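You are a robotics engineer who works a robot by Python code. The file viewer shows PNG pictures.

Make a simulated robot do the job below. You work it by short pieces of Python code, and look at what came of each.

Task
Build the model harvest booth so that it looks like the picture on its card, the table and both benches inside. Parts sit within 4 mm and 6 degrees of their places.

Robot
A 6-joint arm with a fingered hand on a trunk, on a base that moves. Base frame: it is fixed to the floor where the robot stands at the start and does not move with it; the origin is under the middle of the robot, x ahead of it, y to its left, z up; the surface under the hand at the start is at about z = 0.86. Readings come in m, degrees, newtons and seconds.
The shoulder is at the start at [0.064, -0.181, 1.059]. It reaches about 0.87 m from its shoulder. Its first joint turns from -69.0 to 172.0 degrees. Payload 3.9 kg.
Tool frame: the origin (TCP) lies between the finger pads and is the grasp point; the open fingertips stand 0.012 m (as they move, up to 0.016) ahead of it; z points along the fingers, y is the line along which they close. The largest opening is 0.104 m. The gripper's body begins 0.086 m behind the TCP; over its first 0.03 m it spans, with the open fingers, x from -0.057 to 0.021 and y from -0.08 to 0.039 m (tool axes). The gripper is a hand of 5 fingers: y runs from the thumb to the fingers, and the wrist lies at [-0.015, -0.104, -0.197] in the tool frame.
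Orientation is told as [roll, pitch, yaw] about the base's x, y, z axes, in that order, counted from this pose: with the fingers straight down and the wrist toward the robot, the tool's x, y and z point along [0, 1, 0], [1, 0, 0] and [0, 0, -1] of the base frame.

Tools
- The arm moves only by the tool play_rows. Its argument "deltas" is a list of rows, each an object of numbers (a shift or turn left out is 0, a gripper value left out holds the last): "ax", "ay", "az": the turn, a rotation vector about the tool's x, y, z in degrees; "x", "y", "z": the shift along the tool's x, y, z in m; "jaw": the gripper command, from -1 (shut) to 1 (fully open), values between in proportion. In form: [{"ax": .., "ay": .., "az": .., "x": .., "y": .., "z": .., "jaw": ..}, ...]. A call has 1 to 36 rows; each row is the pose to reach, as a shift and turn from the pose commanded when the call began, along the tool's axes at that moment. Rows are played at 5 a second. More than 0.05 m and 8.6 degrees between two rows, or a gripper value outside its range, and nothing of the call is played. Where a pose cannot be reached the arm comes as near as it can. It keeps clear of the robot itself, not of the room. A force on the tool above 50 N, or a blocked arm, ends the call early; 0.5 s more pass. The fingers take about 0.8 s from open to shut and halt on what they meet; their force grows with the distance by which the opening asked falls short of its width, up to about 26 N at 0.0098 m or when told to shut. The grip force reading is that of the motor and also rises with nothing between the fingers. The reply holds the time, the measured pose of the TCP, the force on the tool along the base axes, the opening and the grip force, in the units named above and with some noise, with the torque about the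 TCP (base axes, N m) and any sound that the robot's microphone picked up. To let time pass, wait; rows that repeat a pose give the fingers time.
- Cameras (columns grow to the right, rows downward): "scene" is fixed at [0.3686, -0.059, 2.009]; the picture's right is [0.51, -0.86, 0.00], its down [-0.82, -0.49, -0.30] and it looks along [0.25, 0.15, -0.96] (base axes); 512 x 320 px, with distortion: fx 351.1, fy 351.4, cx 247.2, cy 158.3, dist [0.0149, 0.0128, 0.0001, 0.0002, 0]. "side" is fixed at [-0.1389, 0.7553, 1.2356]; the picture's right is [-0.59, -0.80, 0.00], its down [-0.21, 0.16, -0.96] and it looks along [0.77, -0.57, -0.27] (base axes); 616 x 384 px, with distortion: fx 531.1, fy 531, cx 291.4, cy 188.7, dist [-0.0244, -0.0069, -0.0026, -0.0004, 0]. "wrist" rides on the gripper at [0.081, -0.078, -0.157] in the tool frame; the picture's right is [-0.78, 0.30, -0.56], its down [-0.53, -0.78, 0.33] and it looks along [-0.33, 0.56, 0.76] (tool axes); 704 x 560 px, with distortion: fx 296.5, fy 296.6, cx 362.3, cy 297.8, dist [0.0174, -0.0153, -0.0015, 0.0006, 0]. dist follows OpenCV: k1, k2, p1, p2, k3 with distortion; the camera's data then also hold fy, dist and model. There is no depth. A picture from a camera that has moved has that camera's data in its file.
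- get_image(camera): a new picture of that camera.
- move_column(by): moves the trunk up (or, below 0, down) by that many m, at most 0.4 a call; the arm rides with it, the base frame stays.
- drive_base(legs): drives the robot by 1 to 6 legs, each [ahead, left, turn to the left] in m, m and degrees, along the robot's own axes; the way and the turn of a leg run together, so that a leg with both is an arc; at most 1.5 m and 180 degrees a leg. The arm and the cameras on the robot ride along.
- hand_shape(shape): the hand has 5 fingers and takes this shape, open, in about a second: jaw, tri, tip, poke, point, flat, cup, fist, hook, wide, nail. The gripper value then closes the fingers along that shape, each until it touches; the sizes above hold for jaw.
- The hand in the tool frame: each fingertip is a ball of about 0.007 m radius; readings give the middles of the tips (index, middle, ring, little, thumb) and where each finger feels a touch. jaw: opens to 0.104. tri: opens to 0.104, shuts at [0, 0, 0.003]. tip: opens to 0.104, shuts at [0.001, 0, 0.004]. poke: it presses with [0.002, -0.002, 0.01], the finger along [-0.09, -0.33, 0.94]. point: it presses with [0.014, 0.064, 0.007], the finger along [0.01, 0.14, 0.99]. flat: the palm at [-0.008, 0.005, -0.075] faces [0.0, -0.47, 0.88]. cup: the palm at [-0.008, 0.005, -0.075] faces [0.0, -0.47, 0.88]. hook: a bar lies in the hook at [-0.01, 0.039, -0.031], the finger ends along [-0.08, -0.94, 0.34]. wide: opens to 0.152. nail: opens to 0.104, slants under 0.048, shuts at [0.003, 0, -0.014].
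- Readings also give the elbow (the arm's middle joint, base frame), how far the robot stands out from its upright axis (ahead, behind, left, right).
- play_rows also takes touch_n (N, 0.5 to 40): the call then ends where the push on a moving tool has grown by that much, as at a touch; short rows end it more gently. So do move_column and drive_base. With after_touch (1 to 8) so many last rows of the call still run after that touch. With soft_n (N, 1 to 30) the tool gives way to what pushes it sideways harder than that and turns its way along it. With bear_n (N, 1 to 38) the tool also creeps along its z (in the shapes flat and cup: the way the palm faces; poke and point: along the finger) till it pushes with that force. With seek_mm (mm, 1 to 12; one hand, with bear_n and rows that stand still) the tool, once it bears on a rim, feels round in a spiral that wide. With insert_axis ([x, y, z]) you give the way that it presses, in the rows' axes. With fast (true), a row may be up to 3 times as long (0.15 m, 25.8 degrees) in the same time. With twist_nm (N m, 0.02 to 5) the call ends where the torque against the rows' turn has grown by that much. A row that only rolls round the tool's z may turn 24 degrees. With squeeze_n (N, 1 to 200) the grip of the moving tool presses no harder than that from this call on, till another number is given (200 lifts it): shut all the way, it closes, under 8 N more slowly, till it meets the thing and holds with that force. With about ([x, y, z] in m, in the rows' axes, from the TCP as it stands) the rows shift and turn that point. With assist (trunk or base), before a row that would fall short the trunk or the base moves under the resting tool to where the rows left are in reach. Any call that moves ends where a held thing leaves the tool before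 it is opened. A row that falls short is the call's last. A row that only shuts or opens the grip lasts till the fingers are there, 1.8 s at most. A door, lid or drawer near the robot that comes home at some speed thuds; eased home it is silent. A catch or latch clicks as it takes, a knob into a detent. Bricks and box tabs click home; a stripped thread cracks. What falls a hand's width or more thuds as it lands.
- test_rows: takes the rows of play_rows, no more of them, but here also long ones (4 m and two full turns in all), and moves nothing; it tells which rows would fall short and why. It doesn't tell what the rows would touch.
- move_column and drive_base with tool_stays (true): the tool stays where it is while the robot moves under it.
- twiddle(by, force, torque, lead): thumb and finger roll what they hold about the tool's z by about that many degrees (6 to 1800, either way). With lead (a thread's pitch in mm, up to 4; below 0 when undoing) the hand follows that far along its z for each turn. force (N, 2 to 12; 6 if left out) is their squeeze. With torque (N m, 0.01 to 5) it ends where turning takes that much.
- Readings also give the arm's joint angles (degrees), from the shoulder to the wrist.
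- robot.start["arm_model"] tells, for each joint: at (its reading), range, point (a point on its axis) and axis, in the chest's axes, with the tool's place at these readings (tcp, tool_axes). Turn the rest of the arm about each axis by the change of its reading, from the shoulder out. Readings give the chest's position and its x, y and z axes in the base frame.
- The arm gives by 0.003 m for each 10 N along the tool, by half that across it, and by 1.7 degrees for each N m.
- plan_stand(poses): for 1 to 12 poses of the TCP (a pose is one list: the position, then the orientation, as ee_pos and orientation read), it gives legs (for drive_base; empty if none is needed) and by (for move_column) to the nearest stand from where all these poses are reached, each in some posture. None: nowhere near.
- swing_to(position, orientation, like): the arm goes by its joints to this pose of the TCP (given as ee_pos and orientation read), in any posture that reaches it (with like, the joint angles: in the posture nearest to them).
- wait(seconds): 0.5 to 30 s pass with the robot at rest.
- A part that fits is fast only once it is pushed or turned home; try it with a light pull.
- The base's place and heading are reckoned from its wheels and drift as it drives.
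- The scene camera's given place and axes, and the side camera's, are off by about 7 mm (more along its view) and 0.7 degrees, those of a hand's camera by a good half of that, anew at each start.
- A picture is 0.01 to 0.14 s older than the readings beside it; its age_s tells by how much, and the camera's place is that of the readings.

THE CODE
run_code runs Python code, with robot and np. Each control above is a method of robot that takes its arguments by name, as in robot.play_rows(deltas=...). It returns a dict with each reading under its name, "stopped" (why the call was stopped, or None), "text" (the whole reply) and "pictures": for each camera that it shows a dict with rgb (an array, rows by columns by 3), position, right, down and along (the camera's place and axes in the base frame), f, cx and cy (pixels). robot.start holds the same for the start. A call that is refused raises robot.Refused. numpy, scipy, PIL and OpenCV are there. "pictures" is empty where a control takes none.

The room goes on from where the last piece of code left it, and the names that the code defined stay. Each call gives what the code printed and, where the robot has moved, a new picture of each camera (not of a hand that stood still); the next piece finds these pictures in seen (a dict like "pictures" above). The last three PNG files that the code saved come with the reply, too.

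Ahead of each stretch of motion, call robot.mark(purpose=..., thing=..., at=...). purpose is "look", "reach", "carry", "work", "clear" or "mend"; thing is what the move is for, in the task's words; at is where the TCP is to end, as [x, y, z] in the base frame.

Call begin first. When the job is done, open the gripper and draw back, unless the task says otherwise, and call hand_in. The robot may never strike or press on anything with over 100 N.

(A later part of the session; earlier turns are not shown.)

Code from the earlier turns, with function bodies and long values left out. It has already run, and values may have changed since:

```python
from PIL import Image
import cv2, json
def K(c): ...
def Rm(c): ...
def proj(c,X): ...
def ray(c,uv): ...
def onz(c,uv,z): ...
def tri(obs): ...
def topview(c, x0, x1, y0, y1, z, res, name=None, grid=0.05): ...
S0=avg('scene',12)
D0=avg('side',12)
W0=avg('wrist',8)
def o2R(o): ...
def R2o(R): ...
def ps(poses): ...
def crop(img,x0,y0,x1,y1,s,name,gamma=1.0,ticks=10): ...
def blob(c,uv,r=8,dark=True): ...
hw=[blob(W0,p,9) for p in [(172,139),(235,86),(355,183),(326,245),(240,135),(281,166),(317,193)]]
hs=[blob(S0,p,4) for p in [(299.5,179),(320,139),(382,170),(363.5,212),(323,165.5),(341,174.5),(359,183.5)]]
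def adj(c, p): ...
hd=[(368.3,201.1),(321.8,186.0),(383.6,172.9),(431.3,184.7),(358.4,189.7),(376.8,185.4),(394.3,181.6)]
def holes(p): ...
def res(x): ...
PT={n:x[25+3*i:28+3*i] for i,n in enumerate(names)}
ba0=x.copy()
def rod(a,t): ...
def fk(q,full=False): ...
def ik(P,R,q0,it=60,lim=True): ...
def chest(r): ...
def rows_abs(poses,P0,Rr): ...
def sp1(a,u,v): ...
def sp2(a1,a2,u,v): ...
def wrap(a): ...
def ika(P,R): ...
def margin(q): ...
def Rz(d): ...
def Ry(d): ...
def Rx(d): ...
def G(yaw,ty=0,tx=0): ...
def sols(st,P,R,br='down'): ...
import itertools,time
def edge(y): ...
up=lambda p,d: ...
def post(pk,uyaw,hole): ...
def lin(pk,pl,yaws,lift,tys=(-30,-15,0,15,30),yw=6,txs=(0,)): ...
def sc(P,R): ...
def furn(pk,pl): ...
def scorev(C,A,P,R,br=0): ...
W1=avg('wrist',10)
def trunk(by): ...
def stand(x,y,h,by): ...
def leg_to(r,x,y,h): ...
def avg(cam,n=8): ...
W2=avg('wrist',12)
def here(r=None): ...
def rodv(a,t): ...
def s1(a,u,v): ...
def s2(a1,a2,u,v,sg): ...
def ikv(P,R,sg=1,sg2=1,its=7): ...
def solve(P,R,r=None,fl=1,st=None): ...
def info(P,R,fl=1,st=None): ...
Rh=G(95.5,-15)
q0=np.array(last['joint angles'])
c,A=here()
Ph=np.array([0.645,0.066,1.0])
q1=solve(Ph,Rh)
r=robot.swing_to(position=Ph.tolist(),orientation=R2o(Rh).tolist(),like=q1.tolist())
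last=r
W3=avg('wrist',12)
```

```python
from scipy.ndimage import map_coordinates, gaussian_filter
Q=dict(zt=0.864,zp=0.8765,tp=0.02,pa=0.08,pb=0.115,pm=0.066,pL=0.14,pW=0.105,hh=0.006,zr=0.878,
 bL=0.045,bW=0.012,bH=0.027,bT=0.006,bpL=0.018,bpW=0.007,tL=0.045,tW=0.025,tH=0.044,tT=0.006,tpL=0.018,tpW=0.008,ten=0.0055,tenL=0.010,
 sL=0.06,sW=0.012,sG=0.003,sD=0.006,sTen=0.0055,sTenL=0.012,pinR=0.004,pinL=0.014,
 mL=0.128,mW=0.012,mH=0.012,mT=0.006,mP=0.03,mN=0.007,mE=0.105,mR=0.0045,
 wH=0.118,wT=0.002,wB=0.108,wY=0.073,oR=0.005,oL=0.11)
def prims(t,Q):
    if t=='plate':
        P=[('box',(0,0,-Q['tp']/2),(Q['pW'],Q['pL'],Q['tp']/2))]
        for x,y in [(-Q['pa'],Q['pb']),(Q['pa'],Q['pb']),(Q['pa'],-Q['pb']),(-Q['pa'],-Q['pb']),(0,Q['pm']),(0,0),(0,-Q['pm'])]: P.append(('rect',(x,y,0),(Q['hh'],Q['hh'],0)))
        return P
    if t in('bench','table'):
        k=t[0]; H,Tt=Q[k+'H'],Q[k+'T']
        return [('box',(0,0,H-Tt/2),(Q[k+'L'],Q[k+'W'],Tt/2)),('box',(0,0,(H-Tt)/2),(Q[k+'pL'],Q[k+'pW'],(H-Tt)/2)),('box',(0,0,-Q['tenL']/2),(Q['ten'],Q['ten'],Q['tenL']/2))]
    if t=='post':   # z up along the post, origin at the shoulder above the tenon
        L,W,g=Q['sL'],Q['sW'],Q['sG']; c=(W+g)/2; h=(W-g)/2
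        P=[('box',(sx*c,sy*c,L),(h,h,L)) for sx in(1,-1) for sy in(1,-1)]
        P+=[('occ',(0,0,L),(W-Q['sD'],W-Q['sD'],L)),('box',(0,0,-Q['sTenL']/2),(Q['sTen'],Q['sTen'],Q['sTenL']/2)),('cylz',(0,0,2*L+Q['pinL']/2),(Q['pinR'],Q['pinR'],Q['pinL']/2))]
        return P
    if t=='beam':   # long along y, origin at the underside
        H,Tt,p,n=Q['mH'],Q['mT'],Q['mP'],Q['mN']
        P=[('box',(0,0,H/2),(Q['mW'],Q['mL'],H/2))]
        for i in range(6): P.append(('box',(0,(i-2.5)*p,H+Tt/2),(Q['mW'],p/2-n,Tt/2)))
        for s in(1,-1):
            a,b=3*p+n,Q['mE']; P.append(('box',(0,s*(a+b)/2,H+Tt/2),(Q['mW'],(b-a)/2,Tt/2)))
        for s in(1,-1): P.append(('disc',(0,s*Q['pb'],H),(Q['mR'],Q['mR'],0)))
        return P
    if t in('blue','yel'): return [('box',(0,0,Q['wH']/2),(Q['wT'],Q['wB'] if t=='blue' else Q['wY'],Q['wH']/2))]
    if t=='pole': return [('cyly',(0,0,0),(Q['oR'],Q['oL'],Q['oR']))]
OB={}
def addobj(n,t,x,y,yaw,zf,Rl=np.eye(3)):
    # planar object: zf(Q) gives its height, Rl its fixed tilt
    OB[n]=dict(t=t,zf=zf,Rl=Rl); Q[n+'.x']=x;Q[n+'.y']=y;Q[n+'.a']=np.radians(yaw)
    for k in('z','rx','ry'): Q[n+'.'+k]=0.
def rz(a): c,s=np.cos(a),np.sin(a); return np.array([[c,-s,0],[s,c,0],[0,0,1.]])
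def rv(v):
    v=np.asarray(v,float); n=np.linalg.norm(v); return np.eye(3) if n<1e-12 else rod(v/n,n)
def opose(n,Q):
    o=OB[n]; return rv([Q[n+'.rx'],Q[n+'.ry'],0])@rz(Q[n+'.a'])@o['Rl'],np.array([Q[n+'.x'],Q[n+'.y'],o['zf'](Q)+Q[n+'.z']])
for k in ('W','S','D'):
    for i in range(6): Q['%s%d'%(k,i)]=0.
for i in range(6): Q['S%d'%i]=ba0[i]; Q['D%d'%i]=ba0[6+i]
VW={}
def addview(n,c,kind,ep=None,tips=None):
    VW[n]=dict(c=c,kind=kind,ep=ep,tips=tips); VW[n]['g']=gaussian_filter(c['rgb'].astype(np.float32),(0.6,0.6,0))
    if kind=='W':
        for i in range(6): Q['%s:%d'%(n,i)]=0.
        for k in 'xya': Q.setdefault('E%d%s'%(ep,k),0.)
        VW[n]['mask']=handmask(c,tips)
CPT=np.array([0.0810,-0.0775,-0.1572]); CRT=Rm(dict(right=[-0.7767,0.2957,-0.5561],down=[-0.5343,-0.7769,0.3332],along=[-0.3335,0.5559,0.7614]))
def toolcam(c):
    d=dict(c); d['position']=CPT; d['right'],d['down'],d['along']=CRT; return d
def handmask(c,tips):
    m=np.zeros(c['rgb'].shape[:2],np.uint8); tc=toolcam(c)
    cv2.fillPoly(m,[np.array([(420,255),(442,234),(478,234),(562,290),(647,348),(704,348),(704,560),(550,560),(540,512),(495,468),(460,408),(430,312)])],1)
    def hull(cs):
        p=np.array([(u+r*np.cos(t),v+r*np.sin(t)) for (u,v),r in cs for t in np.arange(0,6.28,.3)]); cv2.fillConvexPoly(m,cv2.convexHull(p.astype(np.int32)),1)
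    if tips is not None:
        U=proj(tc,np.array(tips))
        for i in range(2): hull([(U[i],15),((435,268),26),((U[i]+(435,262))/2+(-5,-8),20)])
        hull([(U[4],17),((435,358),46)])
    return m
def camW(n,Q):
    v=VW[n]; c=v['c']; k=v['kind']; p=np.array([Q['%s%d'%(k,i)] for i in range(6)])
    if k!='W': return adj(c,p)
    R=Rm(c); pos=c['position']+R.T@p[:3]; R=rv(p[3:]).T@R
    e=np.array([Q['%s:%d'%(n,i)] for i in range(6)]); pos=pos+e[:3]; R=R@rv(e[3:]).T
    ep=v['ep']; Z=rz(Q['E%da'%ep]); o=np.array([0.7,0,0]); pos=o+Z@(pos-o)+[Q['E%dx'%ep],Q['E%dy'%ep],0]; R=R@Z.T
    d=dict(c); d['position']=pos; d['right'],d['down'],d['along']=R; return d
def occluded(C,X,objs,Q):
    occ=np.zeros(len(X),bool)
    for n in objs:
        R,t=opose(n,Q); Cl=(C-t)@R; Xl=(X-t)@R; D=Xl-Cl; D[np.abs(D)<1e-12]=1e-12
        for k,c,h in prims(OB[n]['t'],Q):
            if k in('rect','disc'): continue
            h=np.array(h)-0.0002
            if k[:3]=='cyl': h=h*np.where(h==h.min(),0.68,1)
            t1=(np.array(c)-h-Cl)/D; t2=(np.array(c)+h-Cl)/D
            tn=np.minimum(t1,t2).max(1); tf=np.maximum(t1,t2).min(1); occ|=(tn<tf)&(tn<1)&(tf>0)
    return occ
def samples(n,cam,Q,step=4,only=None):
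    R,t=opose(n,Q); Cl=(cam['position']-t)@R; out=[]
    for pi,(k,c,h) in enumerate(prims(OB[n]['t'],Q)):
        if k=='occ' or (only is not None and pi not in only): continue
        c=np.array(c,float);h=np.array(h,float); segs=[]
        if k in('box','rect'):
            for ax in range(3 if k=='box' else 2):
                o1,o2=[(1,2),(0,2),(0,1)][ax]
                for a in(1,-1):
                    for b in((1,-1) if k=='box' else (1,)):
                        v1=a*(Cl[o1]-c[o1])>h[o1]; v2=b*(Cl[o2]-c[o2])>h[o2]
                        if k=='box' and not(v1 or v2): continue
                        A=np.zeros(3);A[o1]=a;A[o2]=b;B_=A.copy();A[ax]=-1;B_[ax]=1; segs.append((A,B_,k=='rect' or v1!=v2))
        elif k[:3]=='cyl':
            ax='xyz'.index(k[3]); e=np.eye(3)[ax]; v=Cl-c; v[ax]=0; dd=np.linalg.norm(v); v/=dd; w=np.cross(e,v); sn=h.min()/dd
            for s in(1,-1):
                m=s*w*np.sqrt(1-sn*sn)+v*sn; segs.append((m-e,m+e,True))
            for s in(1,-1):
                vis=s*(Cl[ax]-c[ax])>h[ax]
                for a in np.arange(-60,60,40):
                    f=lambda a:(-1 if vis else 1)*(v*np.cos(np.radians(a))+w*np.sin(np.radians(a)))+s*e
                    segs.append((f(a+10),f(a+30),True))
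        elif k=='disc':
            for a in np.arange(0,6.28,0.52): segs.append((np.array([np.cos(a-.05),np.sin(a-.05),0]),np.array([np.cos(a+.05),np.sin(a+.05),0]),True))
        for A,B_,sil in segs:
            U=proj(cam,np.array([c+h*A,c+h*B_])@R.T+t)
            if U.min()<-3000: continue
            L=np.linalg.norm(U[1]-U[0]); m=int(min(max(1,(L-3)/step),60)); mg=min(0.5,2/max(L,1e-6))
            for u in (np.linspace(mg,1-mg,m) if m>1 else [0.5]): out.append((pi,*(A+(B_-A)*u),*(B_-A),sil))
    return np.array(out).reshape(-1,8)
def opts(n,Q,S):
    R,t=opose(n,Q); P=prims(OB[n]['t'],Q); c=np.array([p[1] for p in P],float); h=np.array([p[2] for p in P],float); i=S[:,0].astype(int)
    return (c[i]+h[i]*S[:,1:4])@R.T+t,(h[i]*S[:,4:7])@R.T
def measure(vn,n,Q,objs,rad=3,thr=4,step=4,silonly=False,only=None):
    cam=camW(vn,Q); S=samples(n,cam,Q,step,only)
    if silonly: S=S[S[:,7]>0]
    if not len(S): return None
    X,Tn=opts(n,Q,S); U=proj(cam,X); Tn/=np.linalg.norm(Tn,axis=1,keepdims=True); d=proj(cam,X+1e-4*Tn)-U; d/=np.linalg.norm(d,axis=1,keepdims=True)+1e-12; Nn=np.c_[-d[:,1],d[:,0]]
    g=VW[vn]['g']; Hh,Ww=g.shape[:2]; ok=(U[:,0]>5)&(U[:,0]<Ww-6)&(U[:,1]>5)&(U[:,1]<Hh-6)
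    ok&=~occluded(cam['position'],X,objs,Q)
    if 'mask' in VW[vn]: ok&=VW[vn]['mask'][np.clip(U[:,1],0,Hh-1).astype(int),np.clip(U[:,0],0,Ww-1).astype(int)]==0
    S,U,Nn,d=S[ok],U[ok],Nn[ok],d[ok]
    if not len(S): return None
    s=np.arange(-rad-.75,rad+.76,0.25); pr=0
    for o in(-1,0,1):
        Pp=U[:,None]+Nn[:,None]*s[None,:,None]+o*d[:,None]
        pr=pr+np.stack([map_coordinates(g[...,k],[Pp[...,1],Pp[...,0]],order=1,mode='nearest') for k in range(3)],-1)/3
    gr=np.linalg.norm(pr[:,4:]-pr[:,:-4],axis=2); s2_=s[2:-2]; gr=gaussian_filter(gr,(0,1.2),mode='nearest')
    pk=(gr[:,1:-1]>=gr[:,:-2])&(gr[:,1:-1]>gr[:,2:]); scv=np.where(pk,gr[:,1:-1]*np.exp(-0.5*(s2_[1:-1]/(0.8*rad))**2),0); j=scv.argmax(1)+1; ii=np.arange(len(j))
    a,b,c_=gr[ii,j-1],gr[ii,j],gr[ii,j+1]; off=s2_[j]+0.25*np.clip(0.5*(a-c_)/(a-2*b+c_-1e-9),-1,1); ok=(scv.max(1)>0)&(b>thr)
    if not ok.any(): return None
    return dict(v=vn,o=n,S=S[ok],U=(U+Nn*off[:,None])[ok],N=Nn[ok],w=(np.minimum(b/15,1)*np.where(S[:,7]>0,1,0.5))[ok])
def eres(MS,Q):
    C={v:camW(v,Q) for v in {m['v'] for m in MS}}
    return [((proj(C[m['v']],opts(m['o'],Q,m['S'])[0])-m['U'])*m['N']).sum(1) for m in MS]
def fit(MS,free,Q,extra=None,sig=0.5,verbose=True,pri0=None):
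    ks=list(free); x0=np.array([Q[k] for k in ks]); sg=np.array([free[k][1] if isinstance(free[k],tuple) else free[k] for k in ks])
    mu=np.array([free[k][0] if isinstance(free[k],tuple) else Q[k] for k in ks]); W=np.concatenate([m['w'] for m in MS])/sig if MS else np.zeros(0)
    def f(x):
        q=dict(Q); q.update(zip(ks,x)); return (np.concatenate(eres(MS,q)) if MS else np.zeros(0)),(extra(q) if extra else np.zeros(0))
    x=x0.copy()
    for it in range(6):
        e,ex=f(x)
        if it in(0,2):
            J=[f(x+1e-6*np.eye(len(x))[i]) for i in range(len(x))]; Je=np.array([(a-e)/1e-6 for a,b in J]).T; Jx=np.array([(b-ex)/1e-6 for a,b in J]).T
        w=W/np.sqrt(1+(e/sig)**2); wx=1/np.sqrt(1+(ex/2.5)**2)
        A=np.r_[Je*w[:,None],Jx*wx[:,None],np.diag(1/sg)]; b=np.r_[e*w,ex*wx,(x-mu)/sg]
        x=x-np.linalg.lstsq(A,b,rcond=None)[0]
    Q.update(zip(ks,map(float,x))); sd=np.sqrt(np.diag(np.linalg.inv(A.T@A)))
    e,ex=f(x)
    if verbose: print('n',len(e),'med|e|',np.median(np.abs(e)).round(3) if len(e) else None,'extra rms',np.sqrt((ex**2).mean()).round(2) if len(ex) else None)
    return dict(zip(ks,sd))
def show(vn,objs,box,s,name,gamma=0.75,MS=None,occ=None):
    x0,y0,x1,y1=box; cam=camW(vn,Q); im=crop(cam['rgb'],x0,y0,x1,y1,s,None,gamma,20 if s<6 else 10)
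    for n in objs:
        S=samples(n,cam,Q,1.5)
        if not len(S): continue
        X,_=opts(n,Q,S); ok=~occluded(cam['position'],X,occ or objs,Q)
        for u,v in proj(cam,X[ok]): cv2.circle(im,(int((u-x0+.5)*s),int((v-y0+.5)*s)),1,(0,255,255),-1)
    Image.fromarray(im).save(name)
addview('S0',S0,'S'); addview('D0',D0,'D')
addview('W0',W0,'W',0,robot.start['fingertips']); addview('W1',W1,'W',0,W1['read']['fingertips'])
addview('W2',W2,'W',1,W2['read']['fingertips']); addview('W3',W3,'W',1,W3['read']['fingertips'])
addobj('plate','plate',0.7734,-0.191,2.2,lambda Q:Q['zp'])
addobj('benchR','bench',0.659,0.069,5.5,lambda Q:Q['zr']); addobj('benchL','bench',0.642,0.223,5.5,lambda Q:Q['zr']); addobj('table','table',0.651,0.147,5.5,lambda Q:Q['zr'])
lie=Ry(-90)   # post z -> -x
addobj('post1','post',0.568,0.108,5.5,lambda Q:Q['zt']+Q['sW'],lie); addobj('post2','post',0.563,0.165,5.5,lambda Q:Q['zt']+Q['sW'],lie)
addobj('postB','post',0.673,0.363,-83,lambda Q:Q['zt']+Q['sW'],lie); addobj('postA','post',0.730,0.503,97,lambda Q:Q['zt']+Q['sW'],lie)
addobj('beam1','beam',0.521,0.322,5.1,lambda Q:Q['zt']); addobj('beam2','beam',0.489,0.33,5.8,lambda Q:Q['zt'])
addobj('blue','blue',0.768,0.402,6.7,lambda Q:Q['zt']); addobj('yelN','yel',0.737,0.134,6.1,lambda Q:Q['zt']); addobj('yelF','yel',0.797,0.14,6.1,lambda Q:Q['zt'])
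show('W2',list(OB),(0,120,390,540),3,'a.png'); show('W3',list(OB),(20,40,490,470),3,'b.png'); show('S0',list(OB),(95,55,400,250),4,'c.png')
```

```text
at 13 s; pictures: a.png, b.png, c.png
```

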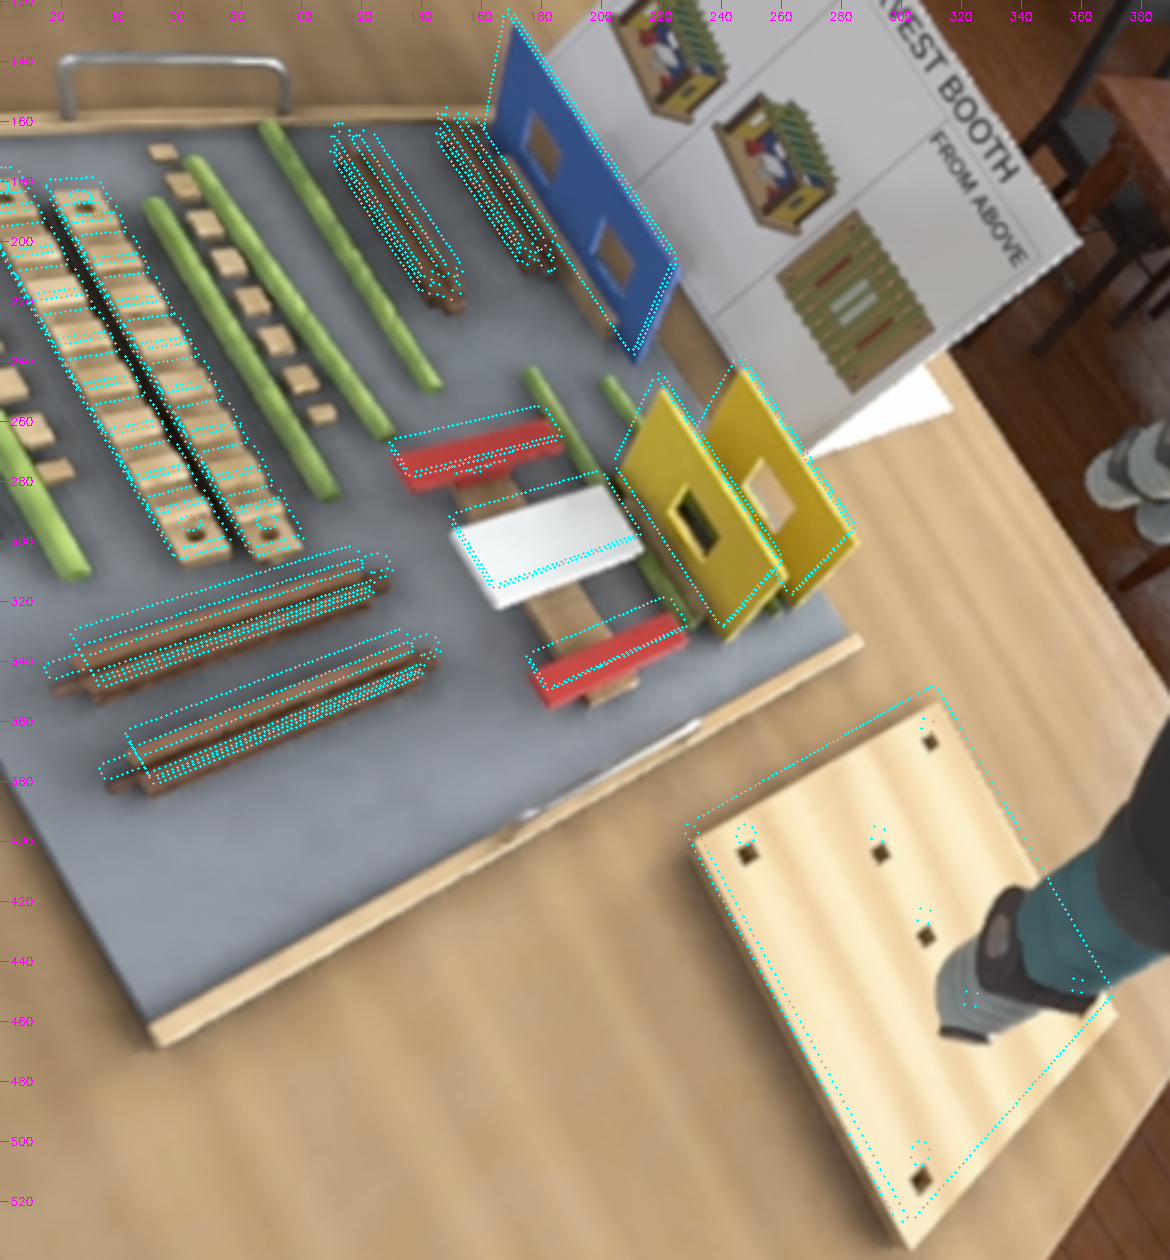

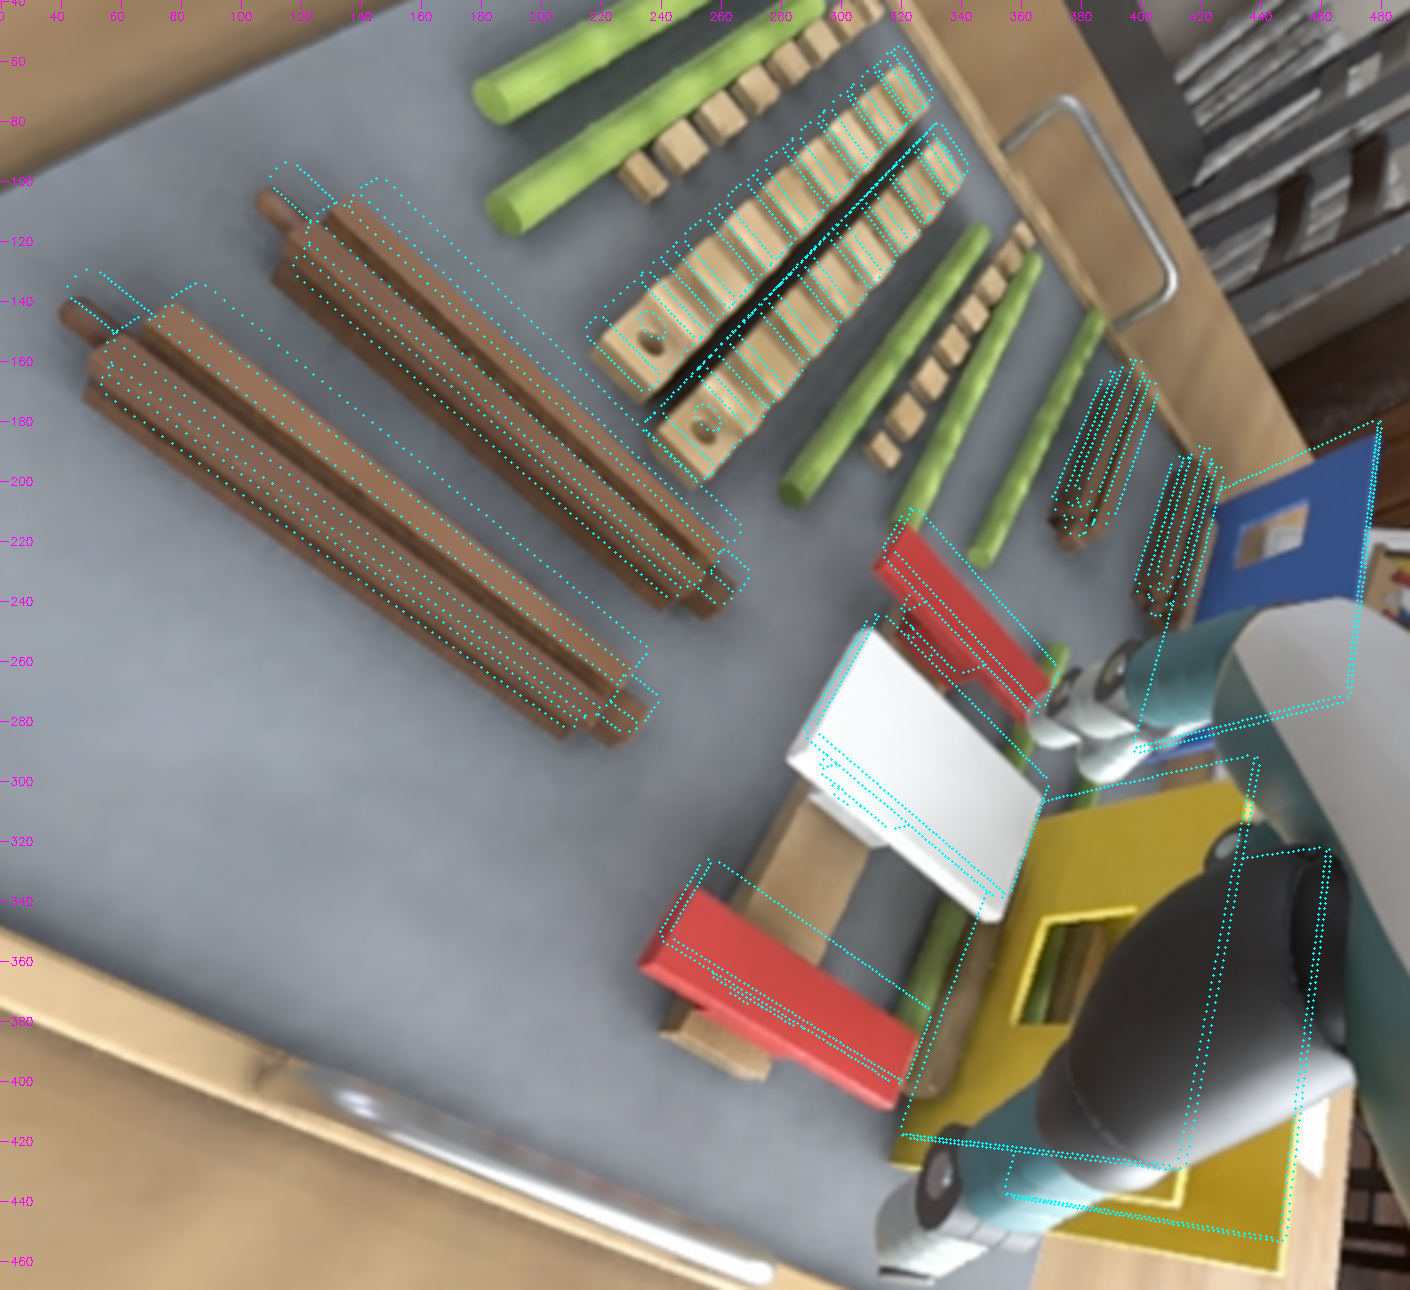

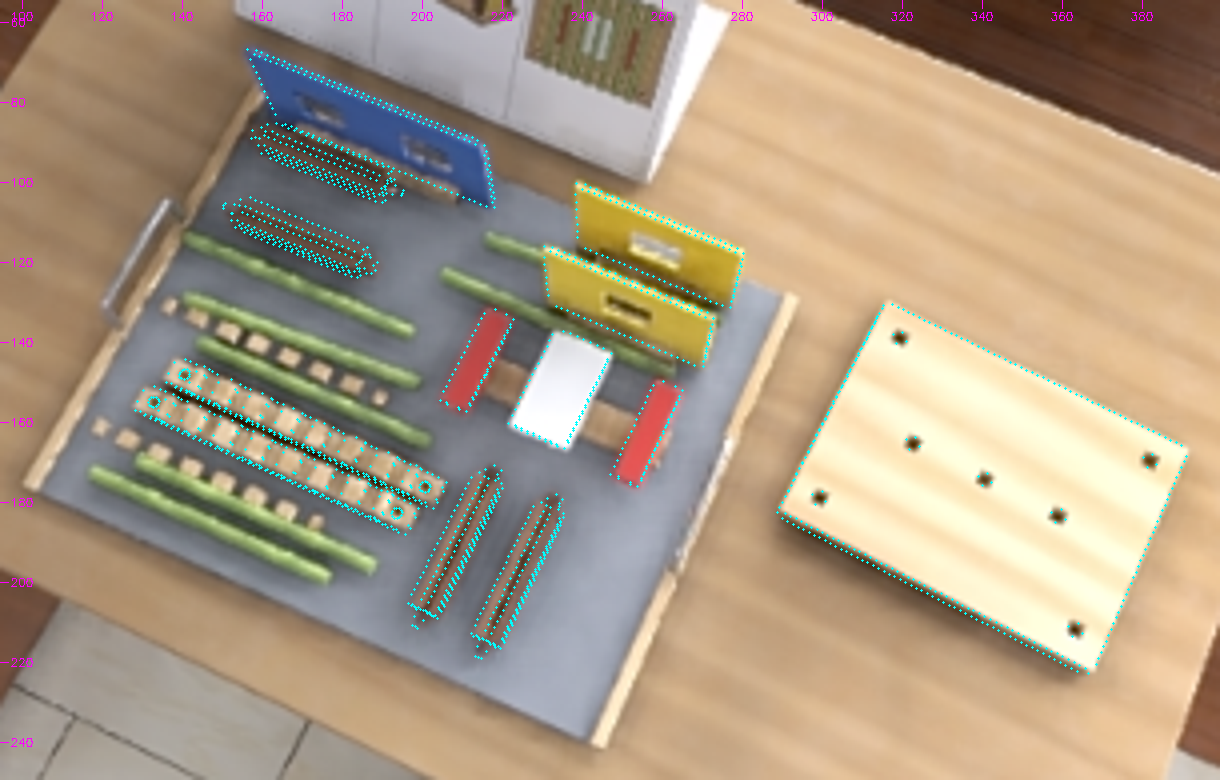

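```python
def L2W(n,p,q): R,t=opose(n,q); return R@np.array(p,float)+t
def hole(i,q): return L2W('plate',prims('plate',q)[1+i][1],q)
w1h=[blob(W1,p,5) for p in [(152,262),(196,216),(283,269),(259,318),(199,251),(226,267),(253,282)]]
PO=[('W2',lambda q,i=i:hole(i,q),blob(W2,p,6)) for i,p in [(0,(248.8,403.8)),(1,(309.5,366.7)),(4,(292.8,403.8)),(5,(308.2,431.2)),(3,(306.5,512.3))]]
PO+=[('W1',lambda q,i=i:hole(i,q),w1h[i]) for i in range(7)]+[('W0',lambda q,i=i:hole(i,q),hw[i]) for i in range(7)]
PO+=[('S0',lambda q,i=i:hole(i,q),hs[i]) for i in range(7)]+[('D0',lambda q,i=i:hole(i,q),hd[i]) for i in range(7)]
PO0=list(PO)
for v,n,uv in [('W2','b1R',(89.3,297.5)),('W2','b2R',(64.7,297.6)),('W2','b1L',(28,188.5)),('W2','ynR',(261.5,311.5)),('W2','yfR',(285.5,300)),('W2','bwL',(171,127.5)),('W2','bwR',(225.5,209.5)),
  ('W3','b1R',(254,183.5)),('W3','b2R',(236.5,153.8)),('W3','bRNR',(236.5,359.5)),('W3','tabNL',(310,249)),('W3','tabFL',(367,305.5)),('W3','bLNL',(322,214.5)),('W1','ynR',(98,161.5)),('W1','yfR',(119.5,145)),('W1','yfL',(29,91))]:
    PO.append((v,lambda q,n=n:PT[n],np.array(uv)))
def pres(PO,s=0.5):
    def f(q):
        C={v:camW(v,q) for v in {p[0] for p in PO}}
        return np.concatenate([(proj(C[v],g(q))-uv)/s for v,g,uv in PO])
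    return f
def fr(pre,sp,sr): return {**{pre+str(i):(0.,sp) for i in range(3)},**{pre+str(i):(0.,sr) for i in range(3,6)}}
calib={**fr('W',0.004,0.006),'E1x':(0.,0.01),'E1y':(0.,0.01),'E1a':(0.,0.015)}
fit([],calib,Q,pres(PO)); print({k:round(Q[k],4) for k in calib})
dims=dict(zt=.003,zp=.003,tp=.003,pa=.001,pb=.001,pm=.001,pL=.002,pW=.002,hh=.001,zr=.002,bL=.002,bW=.002,bH=.002,bT=.002,bpL=.003,bpW=.002,tL=.002,tW=.002,tH=.002,tT=.002,tpL=.003,tpW=.003,
 sL=.002,sW=.001,sG=.001,sTen=.001,sTenL=.002,pinR=.001,pinL=.002,mL=.003,mW=.001,mH=.002,mT=.002,mP=.001,mN=.001,mE=.002,mR=.001,wH=.002,wT=.0005,wB=.002,wY=.002)
dims={k:(Q[k],v) for k,v in dims.items()}
def planar(ns,s=0.005,a=0.03): return {n+k:v for n in ns for k,v in(('.x',s),('.y',s),('.a',a))}
def allm(vs,ns,rad,occ=None,**kw):
    MS=[]
    for v in vs:
        for n in ns:
            m=measure(v,n,Q,occ or list(OB),rad if VW[v]['kind']=='W' else min(rad,1.5),**kw)
            if m: MS.append(m)
    return MS
t=time.time()
V0=['S0','D0','W0','W1','W2','W3']
free={**calib,**fr('S',.006,.008),**fr('D',.006,.008),**planar(OB),**dims}
for v in V0[2:]: free.update(fr(v+':',0.0003,0.0008))
for rad,so in ((4,True),(2.5,True),(1.5,False)):
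    MS=allm(V0,list(OB),rad,silonly=so); sd=fit(MS,free,Q,pres(PO0,0.3))
print(time.time()-t)
print({k:(round(Q[k],4),round(sd[k],4)) for k in free})
show('W2',list(OB),(0,120,390,540),3,'a.png'); show('W3',list(OB),(20,40,490,470),3,'b.png'); show('D0',list(OB),(80,145,460,330),4,'c.png')
```

```text
n 0 med|e| None extra rms 1.17
{'W0': -0.0021, 'W1': -0.0001, 'W2': 0.0004, 'W3': 0.0045, 'W4': 0.0053, 'W5': 0.0036, 'E1x': 0.0012, 'E1y': 0.0075, 'E1a': 0.0124}
n 4092 med|e| 0.216 extra rms 0.45
n 4044 med|e| 0.164 extra rms 0.46
n 5952 med|e| 0.208 extra rms 0.44
26.32788848876953
{'W0': (-0.0022, np.float64(0.0008)), 'W1': (-0.0003, np.float64(0.0007)), 'W2': (-0.0, np.float64(0.0012)), 'W3': (0.003, np.float64(0.0015)), 'W4': (0.005, np.float64(0.0009)), 'W5': (0.0037, np.float64(0.0015)), 'E1x': (0.0011, np.float64(0.0009)), 'E1y': (0.0091, np.float64(0.0008)), 'E1a': (0.0125, np.float64(0.001)), 'S0': (-0.006, np.float64(0.003)), 'S1': (0.0056, np.float64(0.0023)), 'S2': (0.0071, np.float64(0.0019)), 'S3': (-0.0146, np.float64(0.0018)), 'S4': (0.0041, np.float64(0.0025)), 'S5': (-0.012, np.float64(0.0021)), 'D0': (0.0008, np.float64(0.002)), 'D1': (0.0005, np.float64(0.0018)), 'D2': (-0.007, np.float64(0.0015)), 'D3': (-0.0024, np.float64(0.0005)), 'D4': (0.0046, np.float64(0.0006)), 'D5': (-0.0014, np.float64(0.0021)), 'plate.x': (0.7731, np.float64(0.0008)), 'plate.y': (-0.1913, np.float64(0.0009)), 'plate.a': (0.0367, np.float64(0.0021)), 'benchR.x': (0.6589, np.float64(0.0008)), 'benchR.y': (0.0693, np.float64(0.0008)), 'benchR.a': (0.1111, np.float64(0.0029)), 'benchL.x': (0.6403, np.float64(0.0009)), 'benchL.y': (0.2241, np.float64(0.0008)), 'benchL.a': (0.1143, np.float64(0.0051)), 'table.x': (0.6492, np.float64(0.0008)), 'table.y': (0.1468, np.float64(0.0008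)), 'table.a': (0.1103, np.float64(0.0034)), 'post1.x': (0.5673, np.float64(0.0008)), 'post1.y': (0.1108, np.float64(0.0007)), 'post1.a': (0.1096, np.float64(0.0022)), 'post2.x': (0.5614, np.float64(0.0008)), 'post2.y': (0.1654, np.float64(0.0008)), 'post2.a': (0.1097, np.float64(0.0023)), 'postB.x': (0.6716, np.float64(0.0011)), 'postB.y': (0.3623, np.float64(0.0009)), 'postB.a': (-1.4337, np.float64(0.0036)), 'postA.x': (0.7277, np.float64(0.0014)), 'postA.y': (0.5055, np.float64(0.001)), 'postA.a': (1.6851, np.float64(0.0041)), 'beam1.x': (0.5204, np.float64(0.0011)), 'beam1.y': (0.3242, np.float64(0.0008)), 'beam1.a': (0.0958, np.float64(0.0021)), 'beam2.x': (0.4893, np.float64(0.0011)), 'beam2.y': (0.3321, np.float64(0.0008)), 'beam2.a': (0.11, np.float64(0.0021)), 'blue.x': (0.7663, np.float64(0.0012)), 'blue.y': (0.4035, np.float64(0.001)), 'blue.a': (0.1122, np.float64(0.0027)), 'yelN.x': (0.7362, np.float64(0.0008)), 'yelN.y': (0.1343, np.float64(0.0009)), 'yelN.a': (0.1178, np.float64(0.0029)), 'yelF.x': (0.792, np.float64(0.0009)), 'yelF.y': (0.1405, np.float64(0.0009)), 'yelF.a': (0.0905, np.float64(0.0039)), 'zt': (0.8644, np.float64(0.0013)), 'zp': (0.8759, np.float64(0.0013)), 'tp': (0.0184, np.float64(0.0002)), 'pa': (0.0802, np.float64(0.0002)), 'pb': (0.115, np.float64(0.0001)), 'pm': (0.0661, np.float64(0.0002)), 'pL': (0.1403, np.float64(0.0002)), 'pW': (0.1052, np.float64(0.0002)), 'hh': (0.0058, np.float64(0.0001)), 'zr': (0.8777, np.float64(0.0013)), 'bL': (0.0438, np.float64(0.0002)), 'bW': (0.0117, np.float64(0.0001)), 'bH': (0.0272, np.float64(0.0003)), 'bT': (0.0069, np.float64(0.0003)), 'bpL': (0.0157, np.float64(0.0003)), 'bpW': (0.0085, np.float64(0.0002)), 'tL': (0.0447, np.float64(0.0001)), 'tW': (0.0257, np.float64(0.0001)), 'tH': (0.0453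, np.float64(0.0004)), 'tT': (0.0074, np.float64(0.0004)), 'tpL': (0.0155, np.float64(0.0004)), 'tpW': (0.0088, np.float64(0.0003)), 'sL': (0.0599, np.float64(0.0001)), 'sW': (0.0109, np.float64(0.0)), 'sG': (0.0027, np.float64(0.0)), 'sTen': (0.006, np.float64(0.0001)), 'sTenL': (0.011, np.float64(0.0002)), 'pinR': (0.0038, np.float64(0.0001)), 'pinL': (0.0115, np.float64(0.0001)), 'mL': (0.1276, np.float64(0.0002)), 'mW': (0.0102, np.float64(0.0)), 'mH': (0.0114, np.float64(0.0001)), 'mT': (0.0081, np.float64(0.0001)), 'mP': (0.0299, np.float64(0.0001)), 'mN': (0.0081, np.float64(0.0001)), 'mE': (0.1047, np.float64(0.0003)), 'mR': (0.004, np.float64(0.0001)), 'wH': (0.1184, np.float64(0.0002)), 'wT': (0.0019, np.float64(0.0001)), 'wB': (0.1083, np.float64(0.0002)), 'wY': (0.0733, np.float64(0.0001)), 'W0:0': (-0.0, np.float64(0.0003)), 'W0:1': (0.0, np.float64(0.0003)), 'W0:2': (-0.0, np.float64(0.0002)), 'W0:3': (-0.0001, np.float64(0.0006)), 'W0:4': (0.0001, np.float64(0.0006)), 'W0:5': (0.0002, np.float64(0.0006)), 'W1:0': (0.0001, np.float64(0.0003)), 'W1:1': (-0.0001, np.float64(0.0003)), 'W1:2': (0.0001, np.float64(0.0003)), 'W1:3': (0.0001, np.float64(0.0006)), 'W1:4': (-0.0004, np.float64(0.0006)), 'W1:5': (-0.0002, np.float64(0.0006)), 'W2:0': (0.0, np.float64(0.0003)), 'W2:1': (0.0001, np.float64(0.0003)), 'W2:2': (-0.0001, np.float64(0.0003)), 'W2:3': (-0.0001, np.float64(0.0006)), 'W2:4': (0.0004, np.float64(0.0007)), 'W2:5': (0.0005, np.float64(0.0006)), 'W3:0': (-0.0, np.float64(0.0003)), 'W3:1': (-0.0001, np.float64(0.0003)), 'W3:2': (0.0001, np.float64(0.0003)), 'W3:3': (0.0004, np.float64(0.0006)), 'W3:4': (-0.0002, np.float64(0.0007)), 'W3:5': (-0.0004, np.float64(0.0006))}
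at 13 s; pictures: a.png, b.png, c.png
```

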